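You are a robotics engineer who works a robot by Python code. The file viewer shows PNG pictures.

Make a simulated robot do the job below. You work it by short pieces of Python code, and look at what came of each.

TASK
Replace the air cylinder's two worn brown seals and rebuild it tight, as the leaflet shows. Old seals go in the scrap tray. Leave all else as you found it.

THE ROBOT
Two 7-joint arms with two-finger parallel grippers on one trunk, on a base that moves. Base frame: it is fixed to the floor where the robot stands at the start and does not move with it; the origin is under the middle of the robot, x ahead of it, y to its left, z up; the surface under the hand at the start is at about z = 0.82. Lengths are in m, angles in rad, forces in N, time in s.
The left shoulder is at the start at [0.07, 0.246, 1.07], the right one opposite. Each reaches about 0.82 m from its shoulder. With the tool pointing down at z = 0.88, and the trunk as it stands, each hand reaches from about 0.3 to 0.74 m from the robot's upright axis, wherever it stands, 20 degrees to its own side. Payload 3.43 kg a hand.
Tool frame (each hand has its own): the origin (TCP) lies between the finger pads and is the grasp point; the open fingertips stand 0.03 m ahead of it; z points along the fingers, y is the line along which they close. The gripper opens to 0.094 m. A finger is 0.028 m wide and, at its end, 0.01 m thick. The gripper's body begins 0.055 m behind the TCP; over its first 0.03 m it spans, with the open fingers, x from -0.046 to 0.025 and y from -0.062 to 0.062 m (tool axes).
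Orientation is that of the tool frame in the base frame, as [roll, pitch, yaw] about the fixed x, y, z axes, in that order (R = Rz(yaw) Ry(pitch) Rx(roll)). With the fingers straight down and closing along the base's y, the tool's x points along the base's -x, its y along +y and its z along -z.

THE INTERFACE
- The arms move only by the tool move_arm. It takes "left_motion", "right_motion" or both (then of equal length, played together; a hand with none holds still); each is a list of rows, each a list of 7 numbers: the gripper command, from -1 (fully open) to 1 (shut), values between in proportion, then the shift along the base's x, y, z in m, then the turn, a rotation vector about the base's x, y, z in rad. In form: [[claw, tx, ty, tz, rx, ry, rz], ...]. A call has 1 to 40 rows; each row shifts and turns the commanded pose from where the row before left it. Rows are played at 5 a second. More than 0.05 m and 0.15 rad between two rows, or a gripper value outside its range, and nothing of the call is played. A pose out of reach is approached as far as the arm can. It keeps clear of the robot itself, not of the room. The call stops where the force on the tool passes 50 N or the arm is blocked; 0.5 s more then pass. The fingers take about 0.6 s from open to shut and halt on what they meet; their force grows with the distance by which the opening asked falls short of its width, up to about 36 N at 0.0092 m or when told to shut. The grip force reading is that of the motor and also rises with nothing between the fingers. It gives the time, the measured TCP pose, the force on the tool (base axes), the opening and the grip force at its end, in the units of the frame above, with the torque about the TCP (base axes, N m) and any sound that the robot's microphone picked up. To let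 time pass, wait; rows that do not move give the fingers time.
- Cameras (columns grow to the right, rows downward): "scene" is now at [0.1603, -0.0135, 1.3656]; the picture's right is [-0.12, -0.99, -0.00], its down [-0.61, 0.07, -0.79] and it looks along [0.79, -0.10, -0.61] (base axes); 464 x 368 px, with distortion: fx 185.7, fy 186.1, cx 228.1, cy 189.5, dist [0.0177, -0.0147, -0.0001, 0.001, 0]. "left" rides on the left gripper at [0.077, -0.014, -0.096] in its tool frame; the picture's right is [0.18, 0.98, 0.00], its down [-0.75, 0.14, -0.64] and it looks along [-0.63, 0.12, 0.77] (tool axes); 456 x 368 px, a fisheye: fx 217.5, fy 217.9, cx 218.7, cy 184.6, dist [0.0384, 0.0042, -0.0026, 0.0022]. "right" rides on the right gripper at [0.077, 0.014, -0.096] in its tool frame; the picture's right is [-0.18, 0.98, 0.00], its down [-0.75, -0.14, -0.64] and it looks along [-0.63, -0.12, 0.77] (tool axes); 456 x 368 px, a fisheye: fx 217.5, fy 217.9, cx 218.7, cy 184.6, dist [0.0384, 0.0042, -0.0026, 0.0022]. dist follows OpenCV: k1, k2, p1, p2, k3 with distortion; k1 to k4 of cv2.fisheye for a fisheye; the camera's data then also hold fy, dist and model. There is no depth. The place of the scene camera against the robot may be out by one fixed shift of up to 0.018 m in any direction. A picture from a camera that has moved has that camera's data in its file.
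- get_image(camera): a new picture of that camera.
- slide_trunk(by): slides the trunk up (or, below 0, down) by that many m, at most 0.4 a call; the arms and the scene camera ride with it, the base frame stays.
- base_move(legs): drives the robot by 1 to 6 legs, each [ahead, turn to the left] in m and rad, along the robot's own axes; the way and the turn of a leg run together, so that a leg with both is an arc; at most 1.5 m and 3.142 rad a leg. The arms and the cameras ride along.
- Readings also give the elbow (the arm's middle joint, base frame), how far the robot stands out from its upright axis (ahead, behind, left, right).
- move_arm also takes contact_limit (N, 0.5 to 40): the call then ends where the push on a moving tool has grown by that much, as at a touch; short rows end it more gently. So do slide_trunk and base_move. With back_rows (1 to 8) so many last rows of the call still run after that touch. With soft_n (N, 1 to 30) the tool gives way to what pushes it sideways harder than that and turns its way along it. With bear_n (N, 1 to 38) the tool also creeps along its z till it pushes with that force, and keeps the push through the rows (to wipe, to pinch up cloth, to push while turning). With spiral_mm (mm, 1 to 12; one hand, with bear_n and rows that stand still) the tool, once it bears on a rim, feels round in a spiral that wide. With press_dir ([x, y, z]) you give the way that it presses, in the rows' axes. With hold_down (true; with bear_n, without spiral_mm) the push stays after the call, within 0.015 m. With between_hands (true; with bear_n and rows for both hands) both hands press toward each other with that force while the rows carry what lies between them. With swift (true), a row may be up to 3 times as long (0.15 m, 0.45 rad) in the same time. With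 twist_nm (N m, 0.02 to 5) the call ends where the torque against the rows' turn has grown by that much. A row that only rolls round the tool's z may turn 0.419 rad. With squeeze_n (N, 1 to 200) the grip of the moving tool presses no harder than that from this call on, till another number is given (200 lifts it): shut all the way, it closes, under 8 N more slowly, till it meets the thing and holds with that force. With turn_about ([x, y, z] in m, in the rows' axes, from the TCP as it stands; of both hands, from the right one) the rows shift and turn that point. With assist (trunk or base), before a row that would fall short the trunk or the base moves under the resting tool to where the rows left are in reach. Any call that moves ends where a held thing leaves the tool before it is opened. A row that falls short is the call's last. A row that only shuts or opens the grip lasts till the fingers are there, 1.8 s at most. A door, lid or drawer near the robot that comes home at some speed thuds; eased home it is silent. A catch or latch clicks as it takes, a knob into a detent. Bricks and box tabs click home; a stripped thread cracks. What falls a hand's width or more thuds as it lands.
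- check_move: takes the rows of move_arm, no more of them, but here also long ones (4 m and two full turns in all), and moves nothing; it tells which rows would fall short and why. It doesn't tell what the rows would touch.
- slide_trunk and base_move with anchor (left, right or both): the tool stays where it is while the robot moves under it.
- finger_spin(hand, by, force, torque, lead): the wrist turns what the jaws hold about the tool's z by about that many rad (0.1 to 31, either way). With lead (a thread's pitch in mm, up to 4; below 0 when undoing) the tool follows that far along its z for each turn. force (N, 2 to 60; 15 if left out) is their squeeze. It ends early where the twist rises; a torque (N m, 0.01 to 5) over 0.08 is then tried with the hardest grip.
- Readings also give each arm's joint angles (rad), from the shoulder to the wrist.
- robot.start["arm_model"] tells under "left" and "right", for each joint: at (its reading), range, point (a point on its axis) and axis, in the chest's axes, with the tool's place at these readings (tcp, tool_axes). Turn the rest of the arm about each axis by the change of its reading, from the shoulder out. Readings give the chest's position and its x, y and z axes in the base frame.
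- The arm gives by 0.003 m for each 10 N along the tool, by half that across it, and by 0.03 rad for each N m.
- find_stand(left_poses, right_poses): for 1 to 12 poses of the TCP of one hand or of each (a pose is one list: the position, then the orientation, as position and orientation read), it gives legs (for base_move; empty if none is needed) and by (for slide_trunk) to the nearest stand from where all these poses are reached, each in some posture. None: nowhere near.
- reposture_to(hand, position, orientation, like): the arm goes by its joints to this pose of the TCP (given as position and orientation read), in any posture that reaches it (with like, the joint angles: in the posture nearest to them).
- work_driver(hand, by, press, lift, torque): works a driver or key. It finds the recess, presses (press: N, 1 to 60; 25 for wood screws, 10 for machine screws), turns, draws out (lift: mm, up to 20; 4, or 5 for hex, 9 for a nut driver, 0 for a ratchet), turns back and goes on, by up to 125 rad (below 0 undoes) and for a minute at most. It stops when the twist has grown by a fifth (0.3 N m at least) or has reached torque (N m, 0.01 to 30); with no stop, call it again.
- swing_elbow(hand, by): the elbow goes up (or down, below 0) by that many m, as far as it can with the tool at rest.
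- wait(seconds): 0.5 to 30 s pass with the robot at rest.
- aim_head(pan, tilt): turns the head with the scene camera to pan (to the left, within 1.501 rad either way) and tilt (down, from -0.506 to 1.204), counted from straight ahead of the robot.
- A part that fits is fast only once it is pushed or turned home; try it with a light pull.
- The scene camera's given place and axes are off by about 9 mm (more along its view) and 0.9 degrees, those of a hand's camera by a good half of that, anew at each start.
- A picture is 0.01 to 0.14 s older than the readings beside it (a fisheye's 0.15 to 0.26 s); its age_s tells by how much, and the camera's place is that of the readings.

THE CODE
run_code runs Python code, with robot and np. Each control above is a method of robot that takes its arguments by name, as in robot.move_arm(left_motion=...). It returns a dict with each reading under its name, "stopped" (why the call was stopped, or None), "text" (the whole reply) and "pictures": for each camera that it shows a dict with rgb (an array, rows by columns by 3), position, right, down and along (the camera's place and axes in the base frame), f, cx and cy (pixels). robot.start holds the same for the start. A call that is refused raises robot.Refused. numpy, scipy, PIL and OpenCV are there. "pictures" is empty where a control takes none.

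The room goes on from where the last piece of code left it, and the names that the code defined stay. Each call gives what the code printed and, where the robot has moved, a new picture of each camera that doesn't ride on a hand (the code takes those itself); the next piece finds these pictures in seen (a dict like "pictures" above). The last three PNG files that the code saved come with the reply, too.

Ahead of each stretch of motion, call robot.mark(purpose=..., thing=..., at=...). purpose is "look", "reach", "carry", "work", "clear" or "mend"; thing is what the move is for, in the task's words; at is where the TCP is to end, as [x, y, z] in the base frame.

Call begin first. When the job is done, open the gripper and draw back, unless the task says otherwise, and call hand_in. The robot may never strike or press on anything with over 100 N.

Request:
begin()

```text
The code runs in /workdir/runs/start0.
time: 0.0
left_position: [0.4946, 0.0671, 1.2098]
left_orientation: [3.141, 0.0, -3.141]
left_wrist_force: [0.4, 0.1, -0.2]
left_wrist_torque: [0.01, -0.01, -0.02]
left_gripper_width: 0.094
left_finger_force: 0.0
left_joint angles: [2.691, 0.042, 0.693, 1.079, 0.421, -2.135, 1.318]
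left_elbow: [0.2181, 0.2398, 1.3197]
right_position: [0.4997, -0.3365, 1.2164]
right_orientation: [-3.141, 0.0, 3.141]
right_wrist_force: [0.8, -1.0, 0.6]
right_wrist_torque: [0.0, -0.01, 0.0]
right_gripper_width: 0.094
right_finger_force: 0.1
right_joint angles: [2.688, 0.653, 0.759, 1.187, 1.377, 2.438, 2.503]
right_elbow: [0.1969, -0.4027, 1.2736]
trunk travel left (down, up): [-0.65, 0.19]
robot x, y, heading: [-0.0003, 0.0033, 0.003]
stands out: [0.558, 0.272, 0.315, 0.483]
chest position: [0.0001, -0.0004, 1.0698]
chest axes: [[1.0, 0.0, -0.0001], [0.0, 1.0, 0.0001], [0.0001, -0.0001, 1.0]]
head pan, tilt: [-0.12, 0.656]
at 0 s; pictures: scene
```

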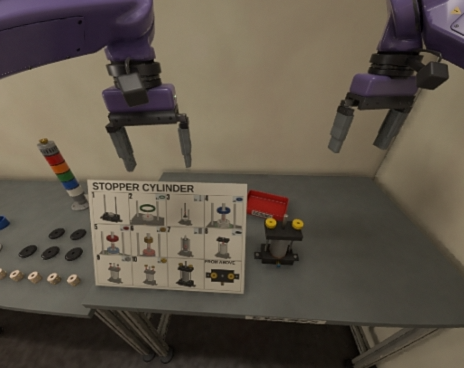

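```python
from PIL import Image
import cv2
print(robot.start.keys())
def save(p,name,s=2,crop=None):
    im=Image.fromarray(p['rgb'])
    if crop: im=im.crop(crop)
    im=im.resize((int(im.width*s),int(im.height*s)),Image.LANCZOS); im.save(name)
P={}
for c in ['scene','left','right']:
    r=robot.get_image(camera=c)
    print(r.keys(), r['text'])
    p=r['pictures'][c]; P[c]=p
    print({k:v for k,v in p.items() if k!='rgb'})
    save(p,c+'.png',2.5)
print(robot.start['arm_model'])
```

```text
dict_keys(['stopped', 'text', 'time', 'left_position', 'left_orientation', 'left_wrist_force', 'left_wrist_torque', 'left_gripper_width', 'left_finger_force', 'left_joint angles', 'left_elbow', 'right_position', 'right_orientation', 'right_wrist_force', 'right_wrist_torque', 'right_gripper_width', 'right_finger_force', 'right_joint angles', 'right_elbow', 'trunk travel left (down, up)', 'robot x, y, heading', 'stands out', 'chest position', 'chest axes', 'head pan, tilt', 'pictures', 'arm_model'])
dict_keys(['stopped', 'text', 'taken', 'pictures']) taken
{'position': array([ 0.1603, -0.0135,  1.3656]), 'right': array([-1.205e-01, -9.927e-01, -1.000e-04]), 'down': array([-0.606 ,  0.0736, -0.7921]), 'along': array([ 0.7863, -0.0954, -0.6104]), 'f': 185.7, 'cx': 228.1, 'cy': 189.5, 'fy': 186.1, 'dist': array([ 0.0177, -0.0147, -0.0001,  0.001 ,  0.    ]), 'model': 'radial', 'age_s': 0.019}
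dict_keys(['stopped', 'text', 'taken', 'pictures']) taken
{'position': array([0.4181, 0.0536, 1.307 ]), 'right': array([-1.842e-01,  9.828e-01,  5.000e-04]), 'down': array([0.7535, 0.1409, 0.6421]), 'along': array([ 0.631 ,  0.1187, -0.7666]), 'f': 217.5, 'cx': 218.7, 'cy': 184.6, 'fy': 217.9, 'dist': array([ 0.0384,  0.0042, -0.0026,  0.0022]), 'model': 'fisheye', 'age_s': 0.233}
dict_keys(['stopped', 'text', 'taken', 'pictures']) taken
{'position': array([ 0.4211, -0.3199,  1.3116]), 'right': array([0.185 , 0.9828, 0.002 ]), 'down': array([ 0.7536, -0.1431,  0.6416]), 'along': array([ 0.6308, -0.1171, -0.7671]), 'f': 217.5, 'cx': 218.7, 'cy': 184.6, 'fy': 217.9, 'dist': array([ 0.0384,  0.0042, -0.0026,  0.0022]), 'model': 'fisheye', 'age_s': 0.204}
{'left': {'at': [2.69112, 0.04171, 0.69272, 1.07792, 0.4215, -2.13471, 1.31842], 'range': [[-1.15192, 2.96706], [-0.40143, 2.56563], [-2.56563, 2.56563], [0.03491, 2.51327], [-2.86234, 2.86234], [-2.86234, 2.86234], [-3.00197, 3.00197]], 'point': [[0.0698, 0.1772, 0.0001], [0.0698, 0.2464, 0.0], [0.1076, 0.25, 0.0782], [0.2166, 0.2396, 0.2513], [0.3066, 0.1916, 0.2954], [0.4945, 0.0682, 0.3299], [0.4945, 0.0682, 0.2749]], 'axis': [[0.0, -1.0, 0.0001], [-0.9003, 0.0001, 0.4352], [-0.4348, -0.0418, -0.8995], [0.561, 0.7688, -0.3069], [-0.8263, 0.5424, -0.1517], [-0.8389, -0.2162, 0.4995], [-0.001, 0.0004, 1.0]], 'slides': [False, False, False, False, False, False, False], 'tcp': [0.4947, 0.0681, 0.1399], 'tool_axes': [[-1.0, -0.0003, -0.001], [-0.0003, 1.0, -0.0004], [0.001, -0.0004, -1.0]]}, 'right': {'at': [2.68816, 0.65293, 0.75869, 1.18647, 1.37637, 2.43735, 2.5035], 'range': [[-1.15192, 2.96706], [-0.40143, 2.56563], [-2.56563, 2.56563], [0.03491, 2.51327], [-2.86234, 2.86234], [-2.86234, 2.86234], [-3.00197, 3.00197]],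 'point': [[0.0698, -0.1769, 0.0001], [0.0698, -0.2461, 0.0001], [0.1001, -0.2989, 0.0621], [0.1954, -0.4058, 0.2086], [0.2925, -0.3988, 0.262], [0.4983, -0.3353, 0.3351], [0.4983, -0.3353, 0.2801]], 'axis': [[0.0, -1.0, 0.0001], [0.899, -0.0001, -0.438], [0.3479, -0.6074, 0.7141], [-0.4254, 0.5765, 0.6976], [0.905, 0.2788, 0.3214], [0.516, 0.6955, -0.5001], [0.0001, 0.0001, -1.0]], 'slides': [False, False, False, False, False, False, False], 'tcp': [0.4983, -0.3353, 0.1451], 'tool_axes': [[-1.0, 0.0002, -0.0001], [0.0002, 1.0, 0.0001], [0.0001, 0.0001, -1.0]]}}
at 0 s; pictures: scene.png, left.png, right.png
```

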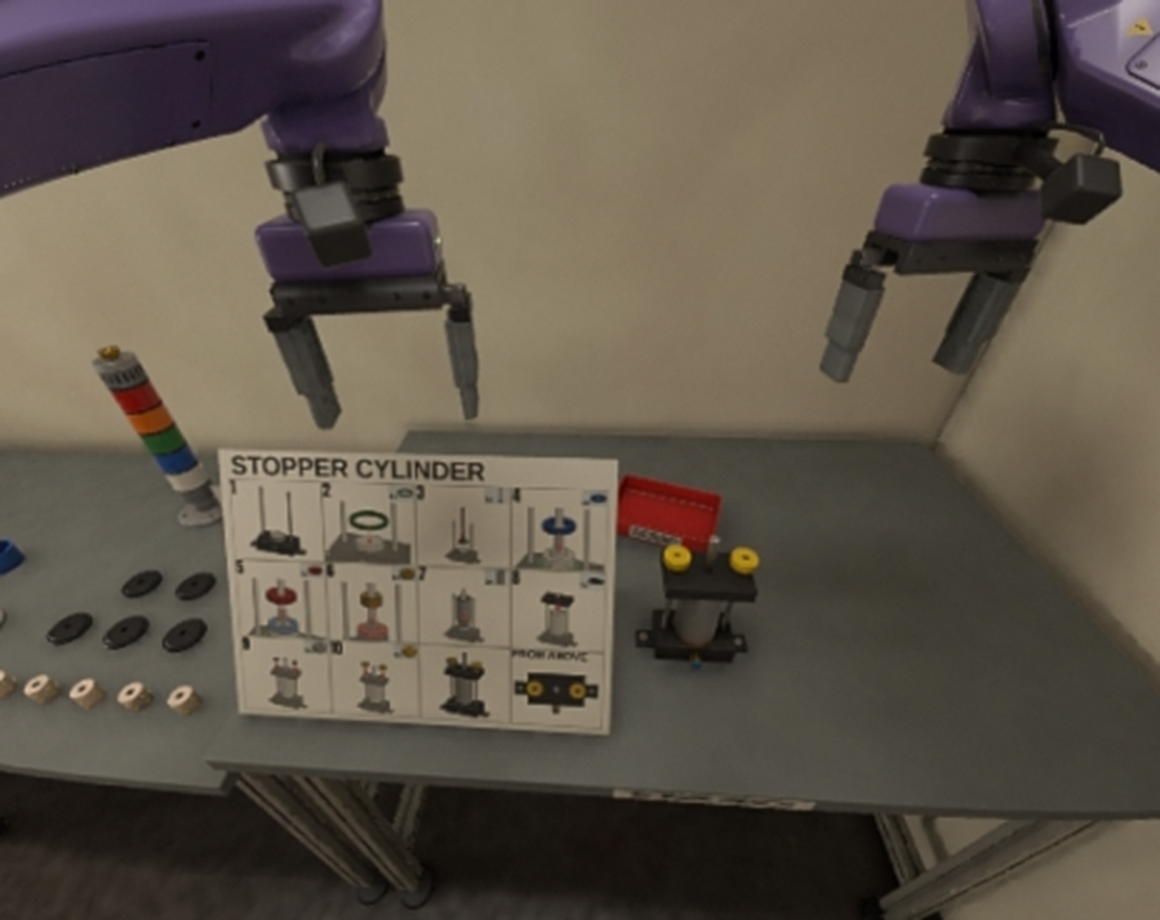

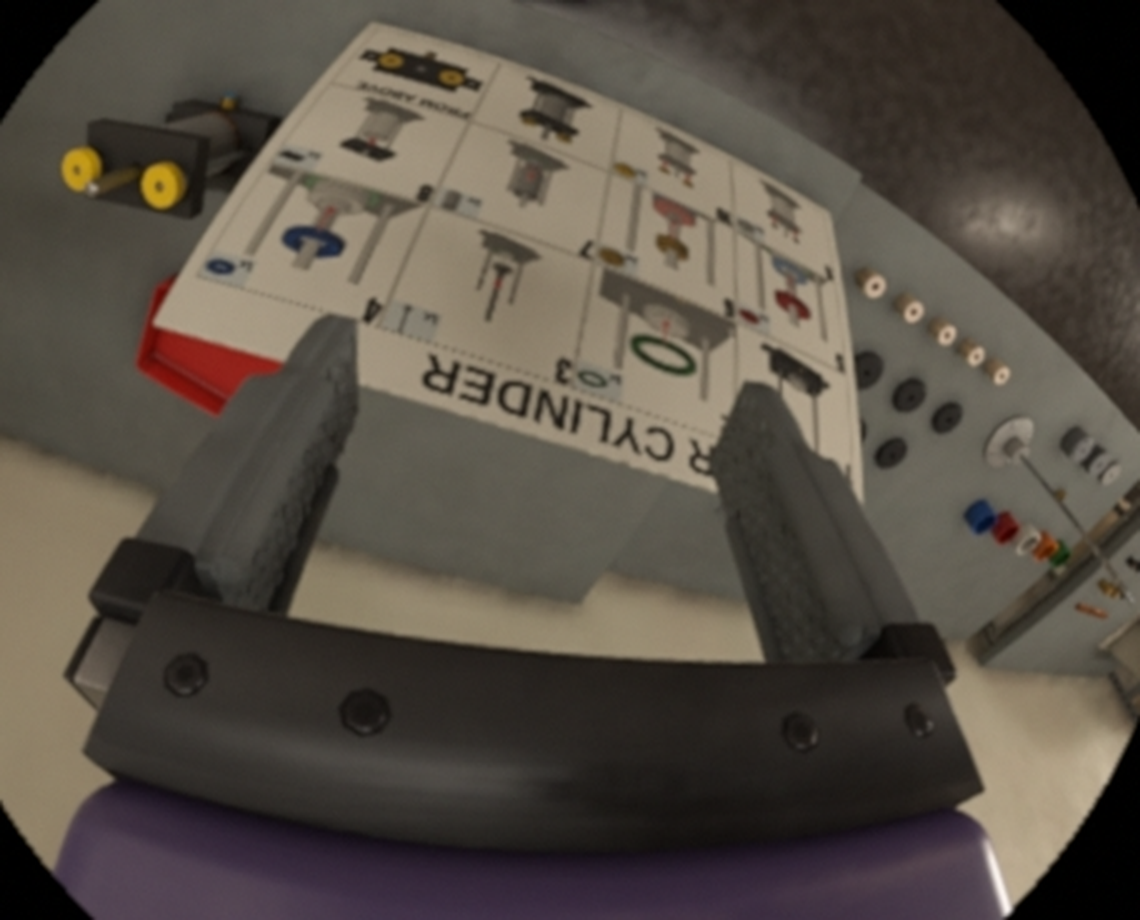

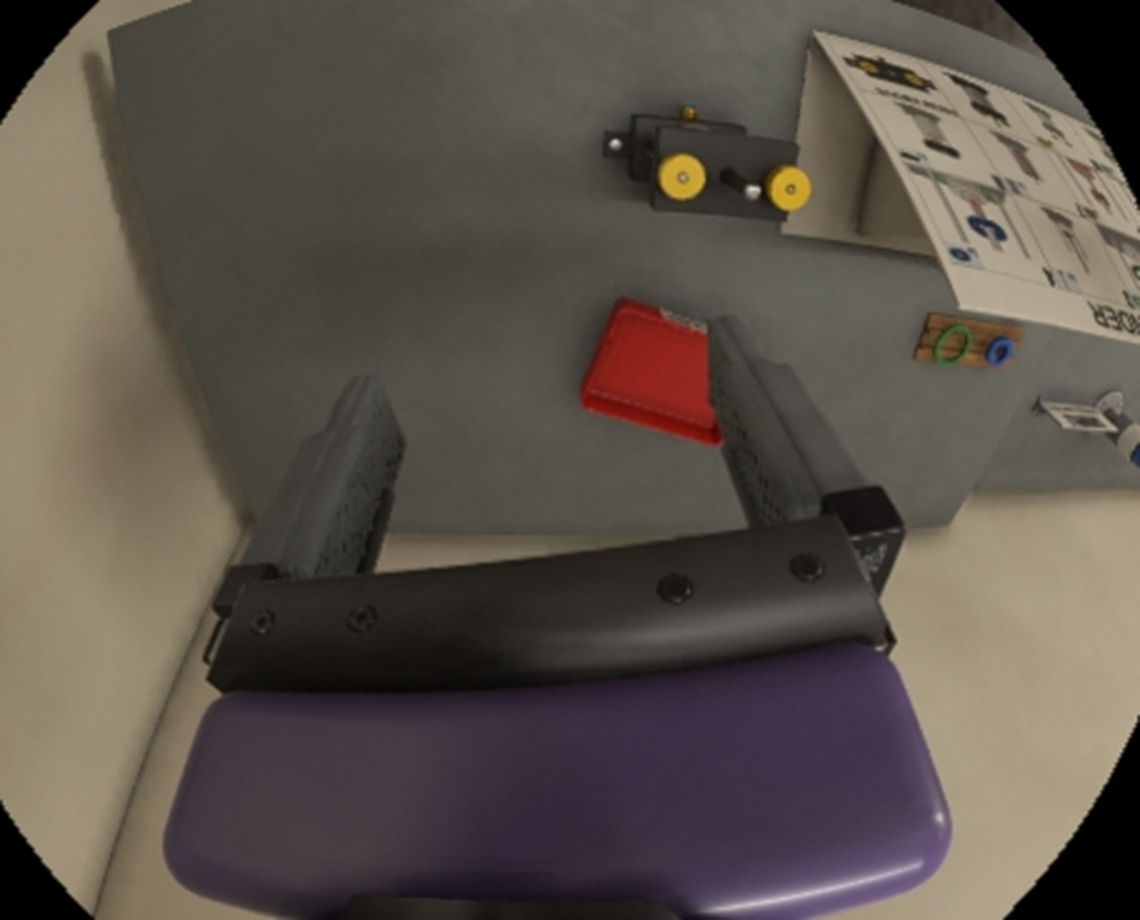

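```python
from scipy.spatial.transform import Rotation as Rot
def camR(p): return np.array([p['right'],p['down'],p['along']]).T
def proj(p,X):
    X=np.atleast_2d(np.array(X,float)); Y=(X-p['position'])@camR(p)
    d=p['dist']
    if p['model']=='fisheye':
        r=np.hypot(Y[:,0],Y[:,1]); th=np.arctan2(r,Y[:,2]); t2=th*th
        td=th*(1+d[0]*t2+d[1]*t2**2+d[2]*t2**3+d[3]*t2**4)
        s=td/np.maximum(r,1e-9); x=Y[:,0]*s; y=Y[:,1]*s
    else:
        a=Y[:,0]/Y[:,2]; b=Y[:,1]/Y[:,2]; r2=a*a+b*b
        k=1+d[0]*r2+d[1]*r2**2+d[4]*r2**3
        x=a*k+2*d[2]*a*b+d[3]*(r2+2*a*a); y=b*k+d[2]*(r2+2*b*b)+2*d[3]*a*b
    return np.stack([p['f']*x+p['cx'],p['fy']*y+p['cy']],1)
def ray(p,u,v):
    K=np.array([[p['f'],0,p['cx']],[0,p['fy'],p['cy']],[0,0,1]])
    if p['model']=='fisheye':
        x=(u-p['cx'])/p['f']; y=(v-p['cy'])/p['fy']; td=np.hypot(x,y); th=td; d=p['dist']
        for i in range(30):
            t2=th*th; th=td/(1+d[0]*t2+d[1]*t2**2+d[2]*t2**3+d[3]*t2**4)
        Y=np.array([x/max(td,1e-9)*np.sin(th),y/max(td,1e-9)*np.sin(th),np.cos(th)])
    else:
        q=cv2.undistortPoints(np.array([[[u,v]]],float),K,np.array(p['dist']))[0,0]; Y=np.array([q[0],q[1],1])
    D=camR(p)@Y; return D/np.linalg.norm(D)
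def onz(p,u,v,z):
    D=ray(p,u,v); return p['position']+D*(z-p['position'][2])/D[2]
def tri(obs):
    A=np.zeros((3,3)); b=np.zeros(3)
    for p,u,v in obs:
        D=ray(p,u,v); M=np.eye(3)-np.outer(D,D); A+=M; b+=M@p['position']
    X=np.linalg.solve(A,b)
    return X,[np.round(proj(p,X)[0]-[u,v],1) for p,u,v in obs]
def view(p,target,up=(0,0,1),fov=0.5,n=1000,name='v.png',asp=1.0):
    a=np.array(target,float)-p['position']; a/=np.linalg.norm(a)
    r=np.cross(a,up); r/=np.linalg.norm(r); d=np.cross(a,r)
    m=int(n*asp)
    xs=np.linspace(-1,1,n)*np.tan(fov/2); ys=np.linspace(-1,1,m)*np.tan(fov/2)*asp
    X,Y=np.meshgrid(xs,ys); D=a+X[...,None]*r+Y[...,None]*d
    uv=proj(p,p['position']+D.reshape(-1,3)).reshape(m,n,2).astype('float32')
    im=cv2.remap(p['rgb'],uv[...,0],uv[...,1],cv2.INTER_CUBIC)
    Image.fromarray(im).save(name); return im
def ortho(p,o,ex,ey,w,h,res=0.0003,name=None):
    xs=np.arange(0,w,res); ys=np.arange(0,h,res); X,Y=np.meshgrid(xs,ys)
    W=np.array(o)+X[...,None]*np.array(ex)+Y[...,None]*np.array(ey)
    uv=proj(p,W.reshape(-1,3)).reshape(len(ys),len(xs),2).astype('float32')
    im=cv2.remap(p['rgb'],uv[...,0],uv[...,1],cv2.INTER_CUBIC)
    if name: Image.fromarray(im).save(name)
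    return im
S,L,R_=P['scene'],P['left'],P['right']
k=2.5
c=lambda u,v:((u+.5)/k-.5,(v+.5)/k-.5)
TR=tri([(S,*c(618,461)),(L,*c(155,325)),(R_,*c(960,305))]);print(TR)
BR=tri([(S,*c(609,733)),(L,*c(375,24)),(R_,*c(814,32))]);print(BR)
BL=tri([(S,*c(240,713)),(L,*c(831,212))]);print(BL)
print('nutR',tri([(S,*c(744,558)),(L,*c(79,170)),(R_,*c(683,178))]))
print('nutL',tri([(S,*c(677,555)),(L,*c(160,187)),(R_,*c(790,189))]))
print('rod',tri([(S,*c(715,539)),(L,*c(92,189)),(R_,*c(752,191))]))
ex=BR[0]-BL[0]; w=np.linalg.norm(ex); ex/=w; ey=BR[0]-TR[0]; ey-=ex*(ey@ex); h=np.linalg.norm(ey); ey/=h
o=TR[0]-ex*w
print(w,h)
ortho(L,o-0.01*ex-0.01*ey,ex,ey,w+.02,h+.02,0.00025,'a.png')
ortho(S,o-0.01*ex-0.01*ey,ex,ey,w+.02,h+.02,0.00025,'b.png')
save(S,'c.png',10,(235,180,325,280))
```

```text
(array([ 0.54482664, -0.11798147,  1.08362489]), [array([ 3.2, -1.3]), array([ 5.9, -1.9]), array([2.1, 0.8])])
(array([ 0.39566337, -0.08774101,  0.81798633]), [array([ 0.9, -2. ]), array([2.4, 1.8]), array([-1. , -3.4])])
(array([0.46936235, 0.34249181, 0.80766128]), [array([0.1, 0. ]), array([0.1, 0. ])])
nutR (array([ 0.4884644 , -0.25080355,  0.98279123]), [array([ 1.9, -1.9]), array([3.5, 0.1]), array([ 0.1, -2.3])])
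nutL (array([ 0.5027382 , -0.18119167,  0.98002552]), [array([ 2.4, -1.6]), array([4. , 0.1]), array([ 0.6, -1.7])])
rod (array([ 0.49535195, -0.21626031,  1.00864964]), [array([ 2.3, -1.7]), array([ 3.9, -0.2]), array([ 0.7, -1.6])])
0.43662160456928384 0.30595613516242304
at 0 s; pictures: a.png, b.png, c.png
```

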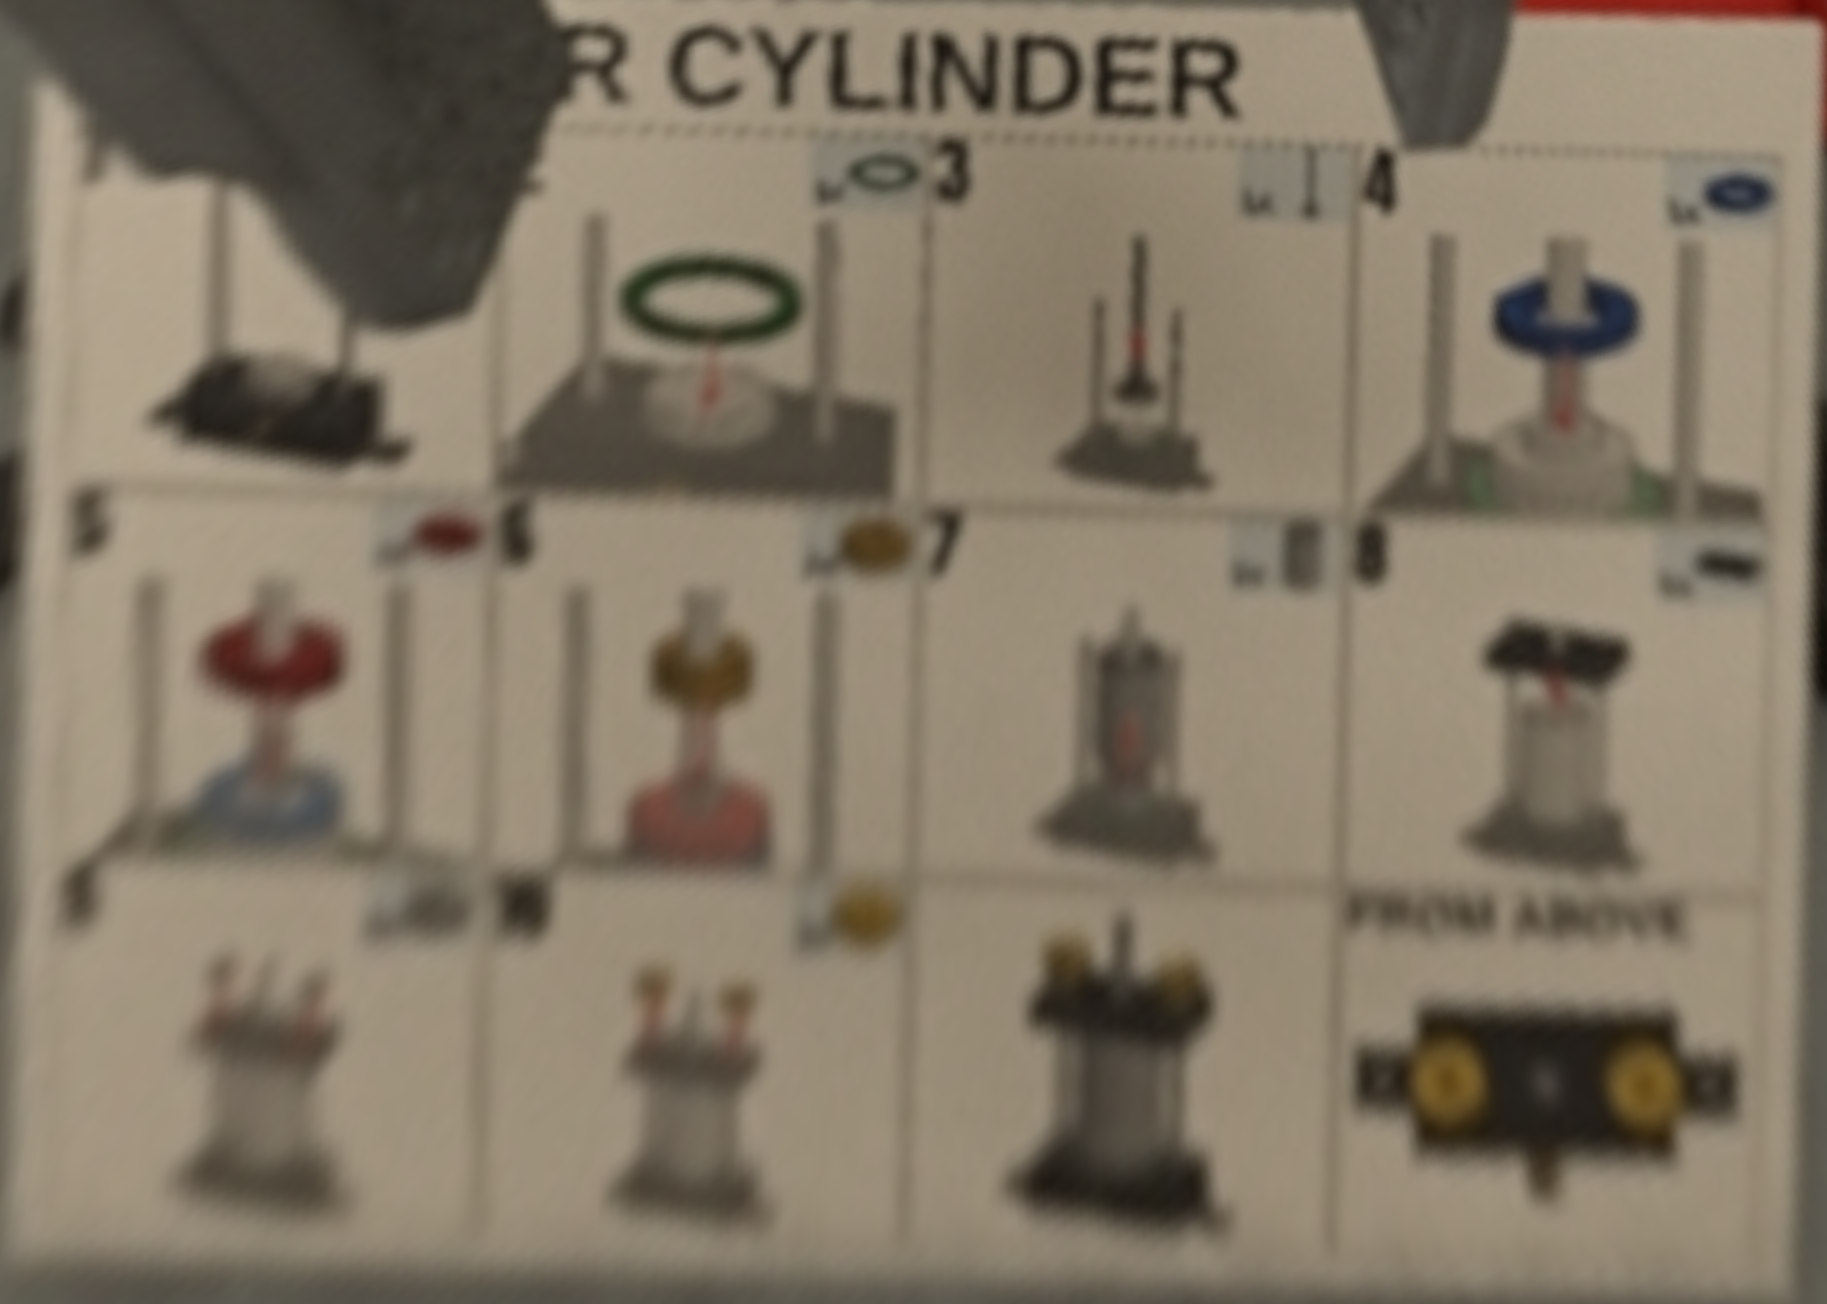

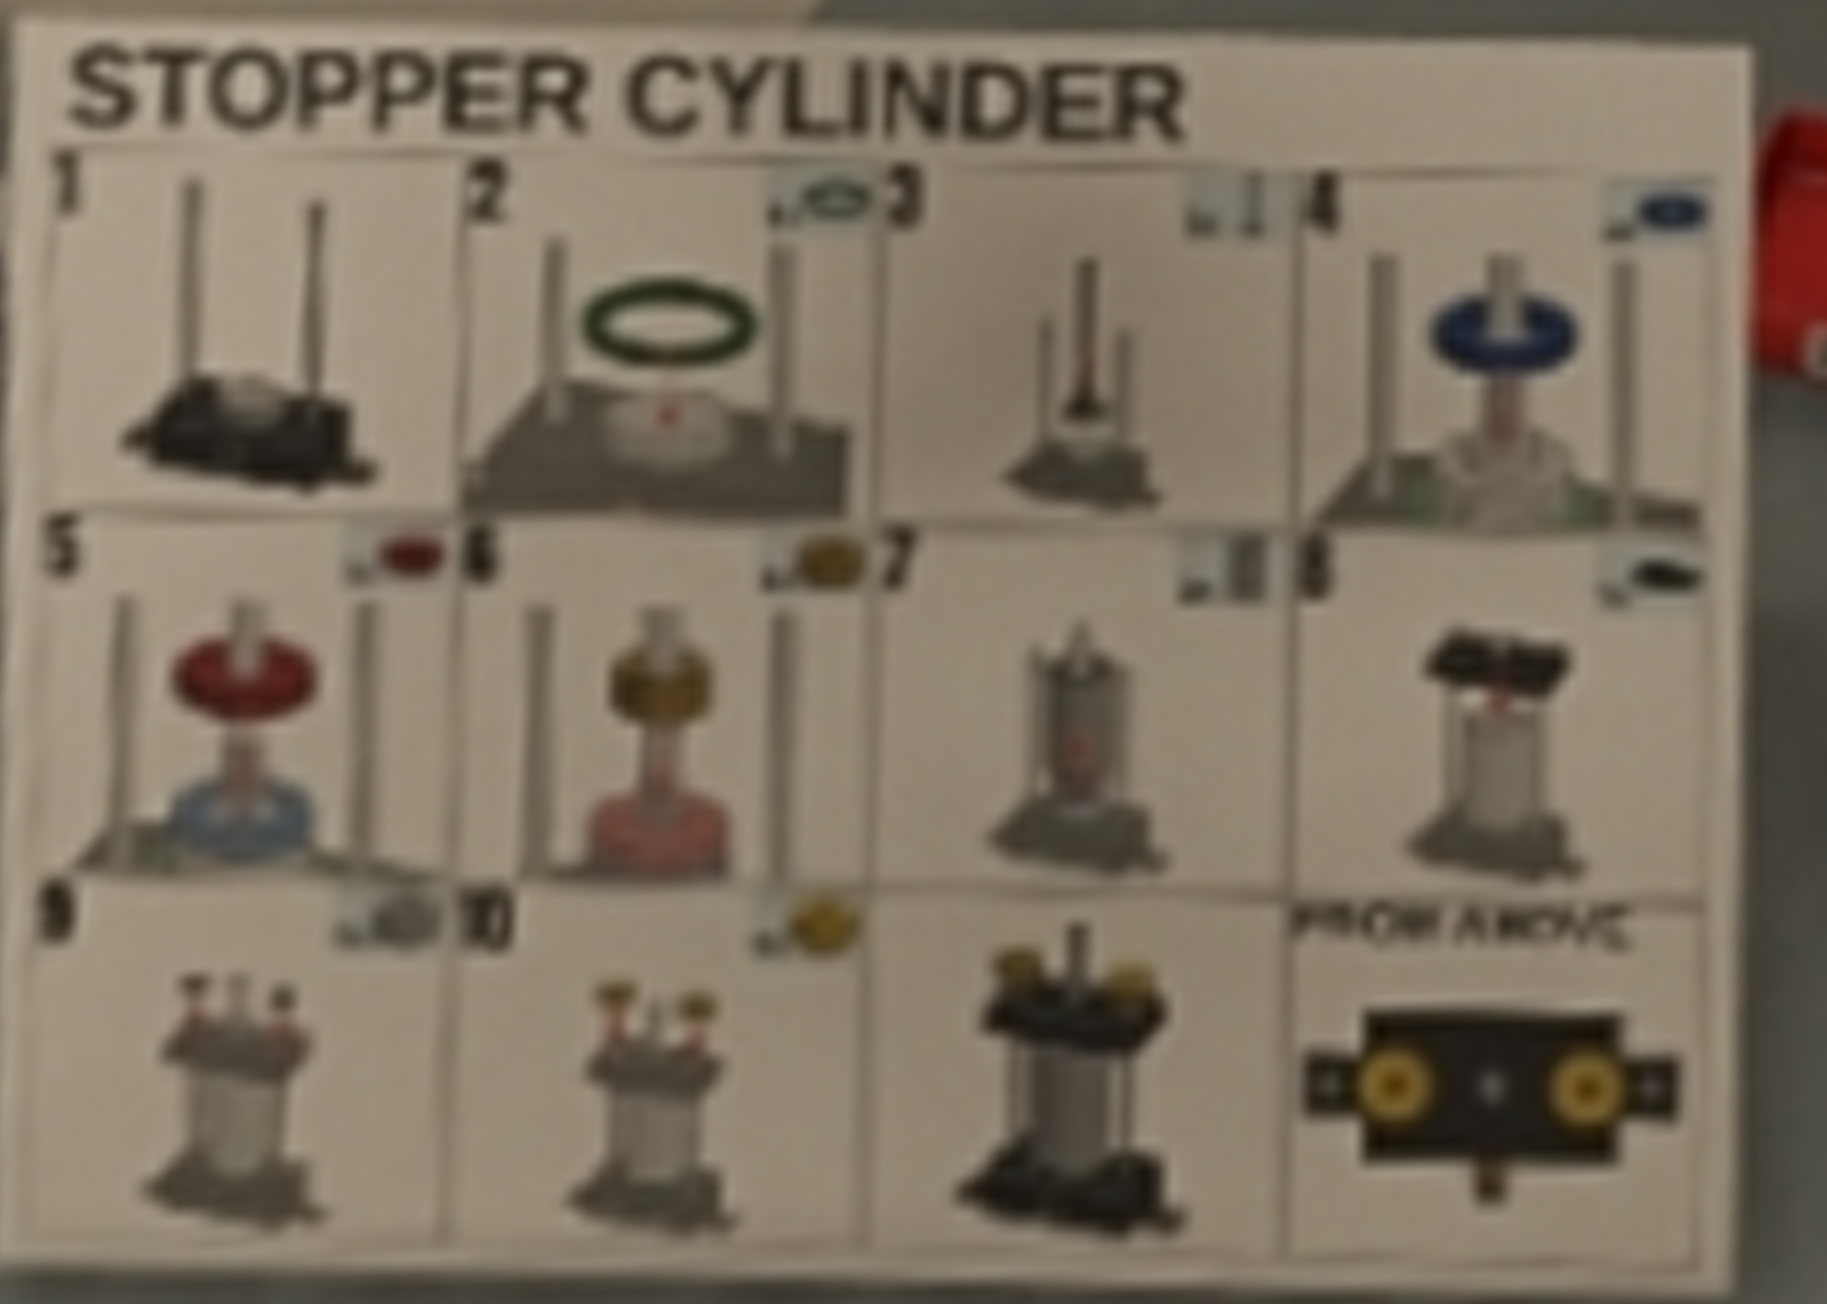

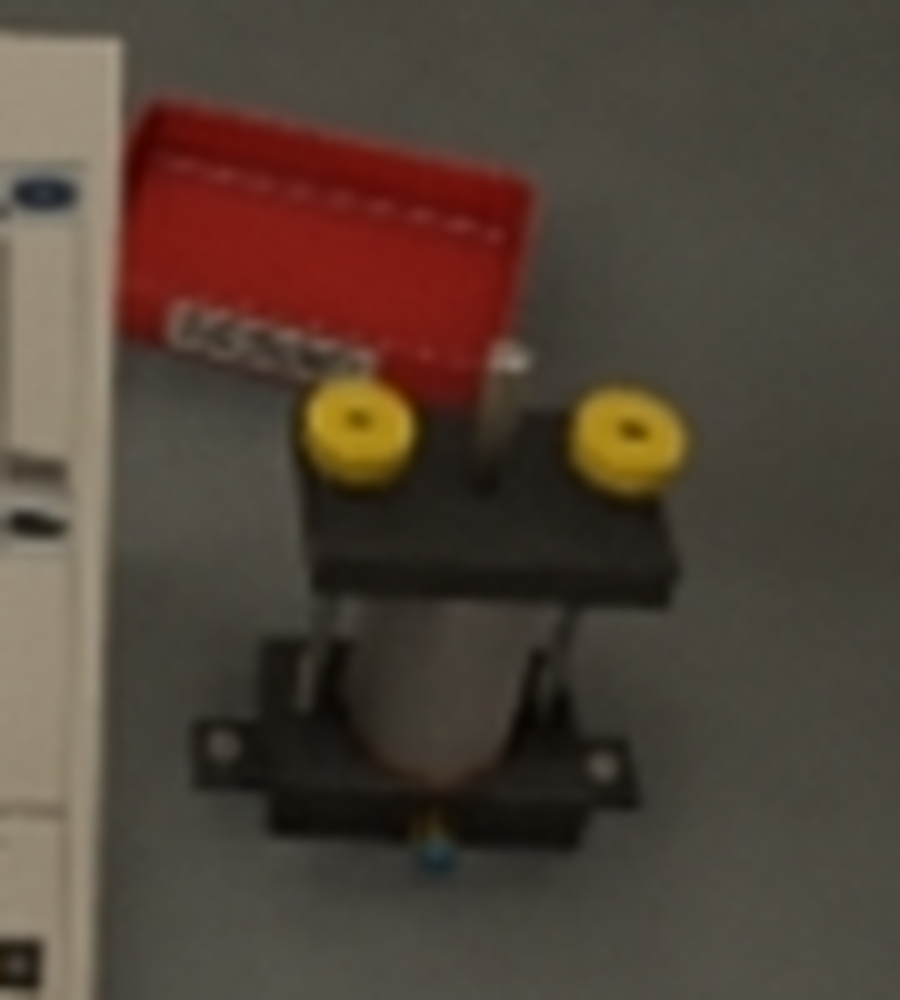

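```python
def savegrid(p,name,crop,s=8,step=10):
    from PIL import ImageDraw
    im=Image.fromarray(p['rgb']).crop(crop); im=im.resize((im.width*s,im.height*s),Image.BICUBIC)
    d=ImageDraw.Draw(im)
    for u in range((crop[0]//step+1)*step,crop[2],step):
        x=(u-crop[0]+.5)*s; d.line([x,0,x,8],fill='cyan'); d.text((x-8,10),str(u),fill='cyan')
    for v in range((crop[1]//step+1)*step,crop[3],step):
        y=(v-crop[1]+.5)*s; d.line([0,y,8,y],fill='cyan'); d.text((10,y-5),str(v),fill='cyan')
    im.save(name)
savegrid(R_,'a.png',(230,25,340,105),10)
savegrid(R_,'b.png',(350,100,456,190),10)
savegrid(S,'c.png',(90,30,210,180),7)
print('green',onz(R_,*c(953,344),0.835),'blue',onz(R_,*c(999,351),0.835))
for q in [(622,298),(581,401),(722,443)]: print('tray',onz(R_,*c(*q),0.845))
for q in [(108,33),(947,525)]: print('table',onz(R_,*c(*q),0.82))
for q in [(207,763),(409,431),(930,444),(1150,815)]: print('tableS',onz(S,*c(*q),0.82))
for q in [(782,233),(814,32)]: print('leaf',onz(R_,*c(*q),0.82))
print(robot.start['right_position'],robot.start['right_orientation'])
```

```text
green [0.72656329 0.09587085 0.835     ] blue [0.74311572 0.17420539 0.835     ]
tray [ 0.62485093 -0.28772451  0.845     ]
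tray [ 0.73075651 -0.34218163  0.845     ]
tray [ 0.81370749 -0.19374216  0.845     ]
table [ 0.24047426 -0.69947125  0.82      ]
table [1.07331235 0.20954752 0.82      ]
tableS [0.41078369 0.34752165 0.82      ]
tableS [1.06032799 0.23445737 0.82      ]
tableS [ 0.87603174 -0.85491711  0.82      ]
tableS [ 0.23875061 -0.60697239  0.82      ]
leaf [ 0.58879233 -0.12410216  0.82      ]
leaf [ 0.40333086 -0.08686907  0.82      ]
[0.4997, -0.3365, 1.2164] [-3.141, 0.0, 3.141]
at 0 s; pictures: a.png, b.png, c.png
```

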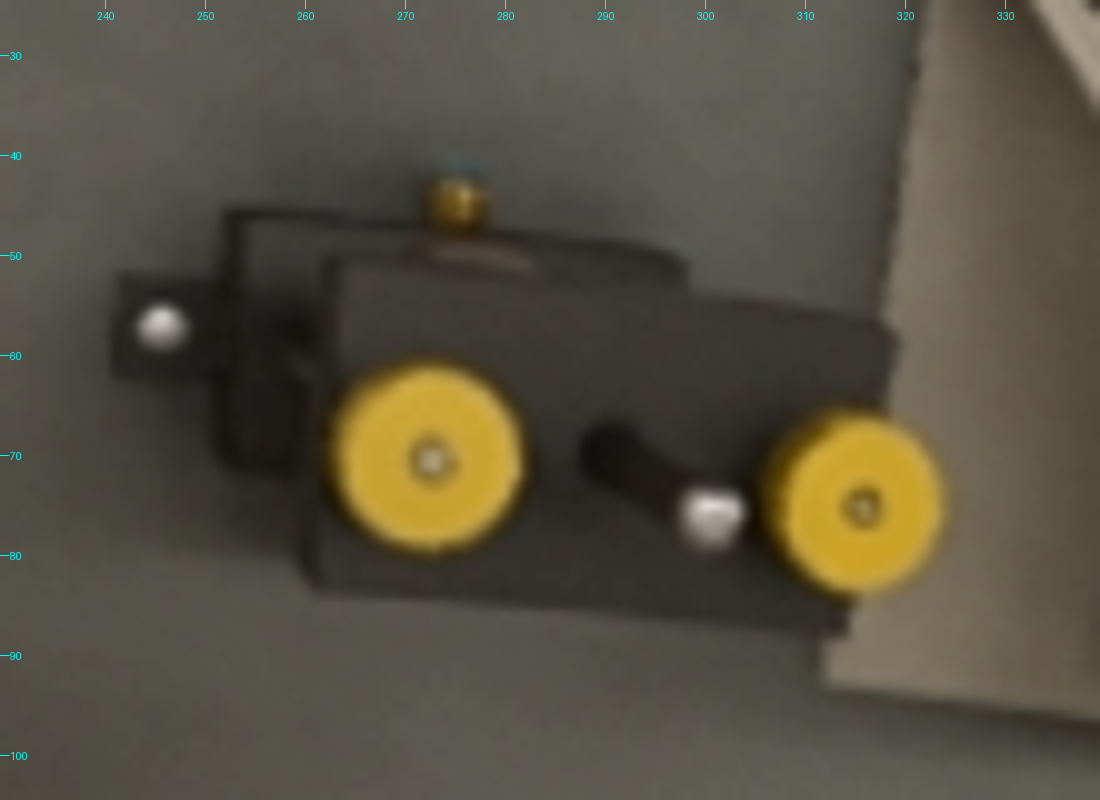

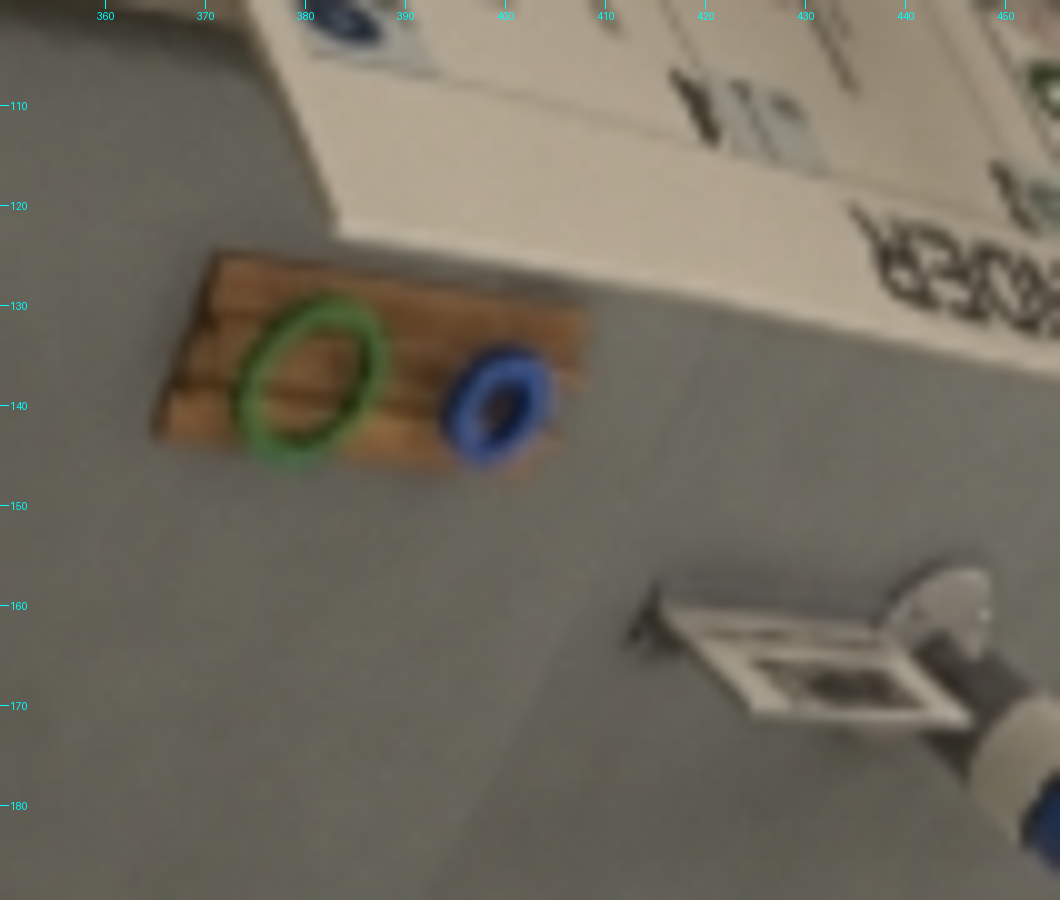

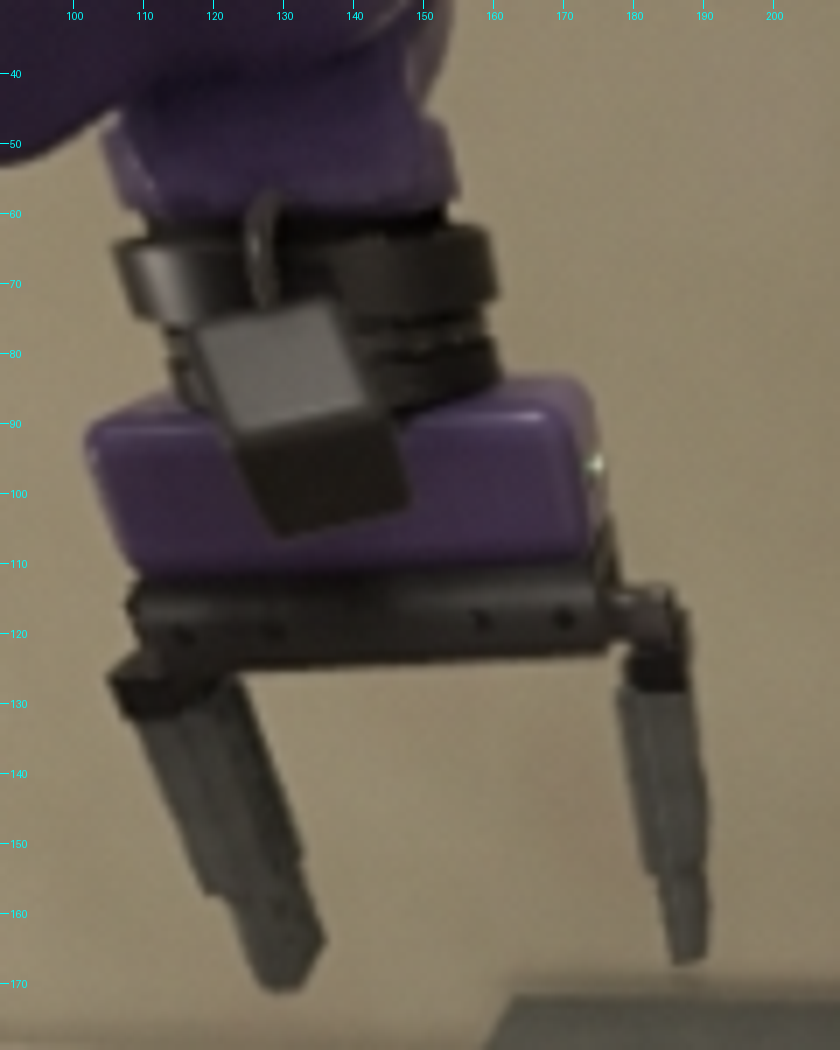

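```python
R0=np.diag([-1.,1,-1])
def Rz(a): return Rot.from_euler('z',a).as_matrix()
def RY(deg): return Rz(np.radians(deg))@R0
def G(w): return float(np.clip(1-2*w/0.094,-1,1))
def rpose(r,h='right'): return np.array(r[h+'_position']),Rot.from_euler('xyz',r[h+'_orientation']).as_matrix()
ST={'right':dict(p=np.array([0.4988,-0.3358,1.2154]),R=R0.copy(),g=-1.),'left':dict(p=np.array([0.4947,0.0675,1.2098]),R=R0.copy(),g=-1.)}
LOG=[]; LAST={'r':robot.start}
def rep(r,h='right'):
    p,R=rpose(r,h); s=ST[h]
    print('t',r['time'],'stop',r['stopped'],'p',p,'p-cmd mm',np.round((p-s['p'])*1e3,1),'rot err mrad',np.round(Rot.from_matrix(R@s['R'].T).as_rotvec()*1e3,0),'F',r[h+'_wrist_force'],'T',r[h+'_wrist_torque'],'w',r[h+'_gripper_width'],'gf',r[h+'_finger_force'])
    for l in r['text'].split('\n'):
        if not any(l.startswith(x) for x in ['time','left_','right_','trunk','robot x','stands','chest','head']): print('  >',l)
def rows_for(way,h='right',v=0.035,wv=0.13,ease=True):
    # way: list of (pos,R or None,g or None); polyline with rounded corners
    s=ST[h]; ps=[s['p']]; Rs=[s['R']]; gs=[s['g']]
    for w in way:
        ps.append(np.array(w[0],float) if w[0] is not None else ps[-1]); Rs.append(w[1] if len(w)>1 and w[1] is not None else Rs[-1]); gs.append(w[2] if len(w)>2 and w[2] is not None else gs[-1])
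    rv=[Rot.from_matrix(Rs[i+1]@Rs[i].T).as_rotvec() for i in range(len(way))]
    T=np.array([max(np.linalg.norm(ps[i+1]-ps[i])/v,np.linalg.norm(rv[i])/wv,1e-3) for i in range(len(way))])
    cum=np.r_[0,np.cumsum(T)]; tot=cum[-1]
    if ease:
        n=int(np.ceil(tot+2)); sp=np.minimum(np.minimum(np.arange(n)+.5,n-np.arange(n)-.5)/2,1); ts=np.cumsum(sp)/sp.sum()*tot
    else:
        n=max(1,int(np.ceil(tot-1e-6))); ts=np.arange(1,n+1)/n*tot
    rows=[]; pp,RR=s['p'],s['R']
    for t in ts:
        i=min(np.searchsorted(cum,t,side='left')-1,len(way)-1); i=max(i,0); a=min((t-cum[i])/T[i],1)
        p=ps[i]+a*(ps[i+1]-ps[i]); R=Rot.from_rotvec(a*rv[i]).as_matrix()@Rs[i]; g=gs[i]+a*(gs[i+1]-gs[i])
        rows.append([float(np.clip(g,-1,1)),*map(float,p-pp),*map(float,Rot.from_matrix(R@RR.T).as_rotvec())]); pp,RR=p,R
    return rows
def play(rows,h='right',quiet=False,**kw):
    s=ST[h]
    r=robot.move_arm(**{h+'_motion':rows},**kw)
    for w in rows:
        s['p']=s['p']+np.array(w[1:4]); s['R']=Rot.from_rotvec(w[4:7]).as_matrix()@s['R']; s['g']=w[0]
    LAST['r']=r; LOG.append((h,s['p'].copy(),s['R'].copy(),r))
    if not quiet: rep(r,h)
    return r
def go(way,h='right',v=0.035,wv=0.13,ease=True,**kw): return play(rows_for(way,h,v,wv,ease),h,**kw)
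PIC={}
def snap(name,h='right'):
    r=LAST['r']
    p=robot.get_image(camera=h)['pictures'][h]
    p=dict(p); p['cmd']=(ST[h]['p'].copy(),ST[h]['R'].copy()); p['read']=rpose(r,h); p['w']=r[h+'_gripper_width']; p['q']=r[h+'_joint angles']
    PIC[name]=p; return p
R_=dict(R_); R_['cmd']=(ST['right']['p'].copy(),R0.copy()); R_['read']=rpose(robot.start); PIC['r0']=R_
robot.mark(purpose='reach',thing='right thumb nut',at=[0.488,-0.251,1.0])
r=go([([0.492,-0.285,1.135],RY(40),G(0.07))]); print(r['pictures'].keys(), r['right_joint angles'], r['right_elbow'],r['chest position'])
p=snap('r1'); save(p,'a.png',2.5)
print(p['position'], p['read'][0]+p['read'][1]@[0.077,0.014,-0.096])
```

```text
t 2.4 stop None p [ 0.4925 -0.2843  1.1358] p-cmd mm [0.5 0.7 0.8] rot err mrad [-3.  1.  1.] F [-0.9, -0.6, -0.5] T [0.03, 0.02, 0.0] w 0.0698 gf 0.1
  > right joints allow a turn about the tool's z of: [0.698, -5.236]
dict_keys([]) [2.59, 0.784, 0.894, 1.513, 1.459, 2.173, 2.229] [0.2039, -0.4331, 1.2522] [-0.0, -0.0005, 1.0698]
[ 0.4242 -0.3228  1.2304] [ 0.42462081 -0.32292864  1.23193139]
at 2 s; pictures: scene, a.png
```

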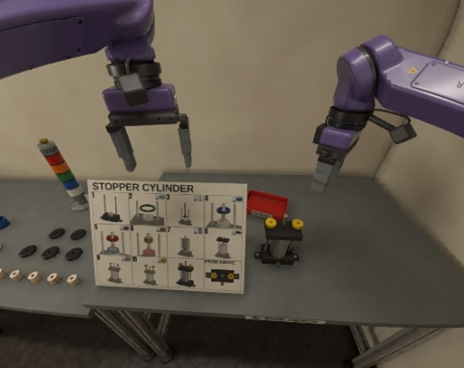

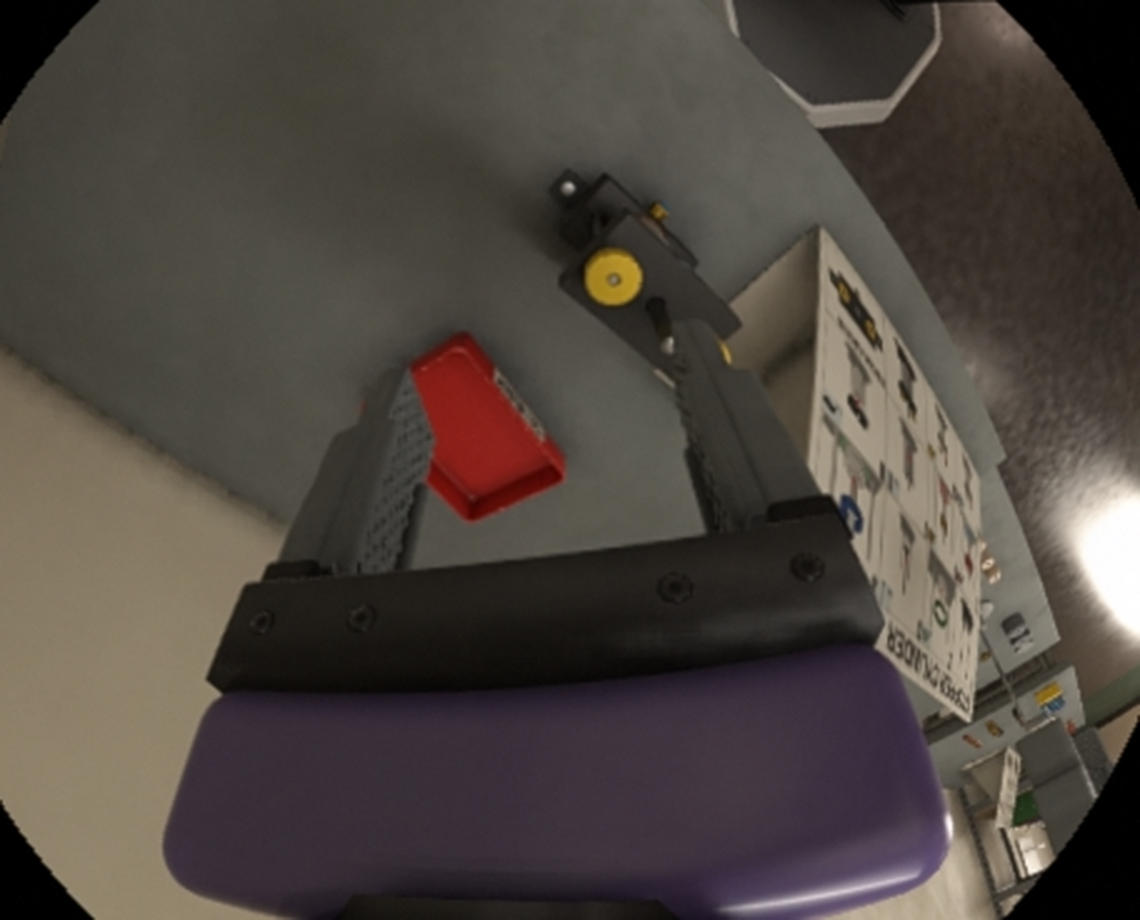

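```python
r=go([([0.488,-0.253,1.06],RY(78),G(0.05))]); print(r['right_joint angles'], r['right_elbow'],r['chest position'])
p=snap('r2'); save(p,'a.png',2.5)
print(p['position'], p['read'][0]+p['read'][1]@[0.077,0.014,-0.096], p['cmd'][0]+p['cmd'][1]@[0.077,0.014,-0.096])
s=robot.get_image(camera='scene')['pictures']['scene']; PIC['s2']=s; savegrid(s,'b.png',(230,110,370,280),6)
l=robot.get_image(camera='left')['pictures']['left']; PIC['l2']=l; savegrid(l,'c.png',(0,0,140,170),6)
```

```text
t 4.3 stop None p [ 0.4892 -0.2522  1.0599] p-cmd mm [ 1.2  0.8 -0.1] rot err mrad [ 1. -1. -5.] F [0.3, -0.8, -0.3] T [-0.02, 0.03, 0.02] w 0.0503 gf 0.0
  > right joints allow a turn about the tool's z of: [1.222, -4.712]
[2.468, 0.843, 0.939, 1.71, 1.494, 1.95, 1.838] [0.2165, -0.4449, 1.2241] [0.0001, -0.0003, 1.0698]
[ 0.4585 -0.3243  1.1551] [ 0.45909351 -0.32454972  1.15581724] [ 0.45829673 -0.3254066   1.156     ]
at 4 s; pictures: scene, a.png, b.png, c.png
```

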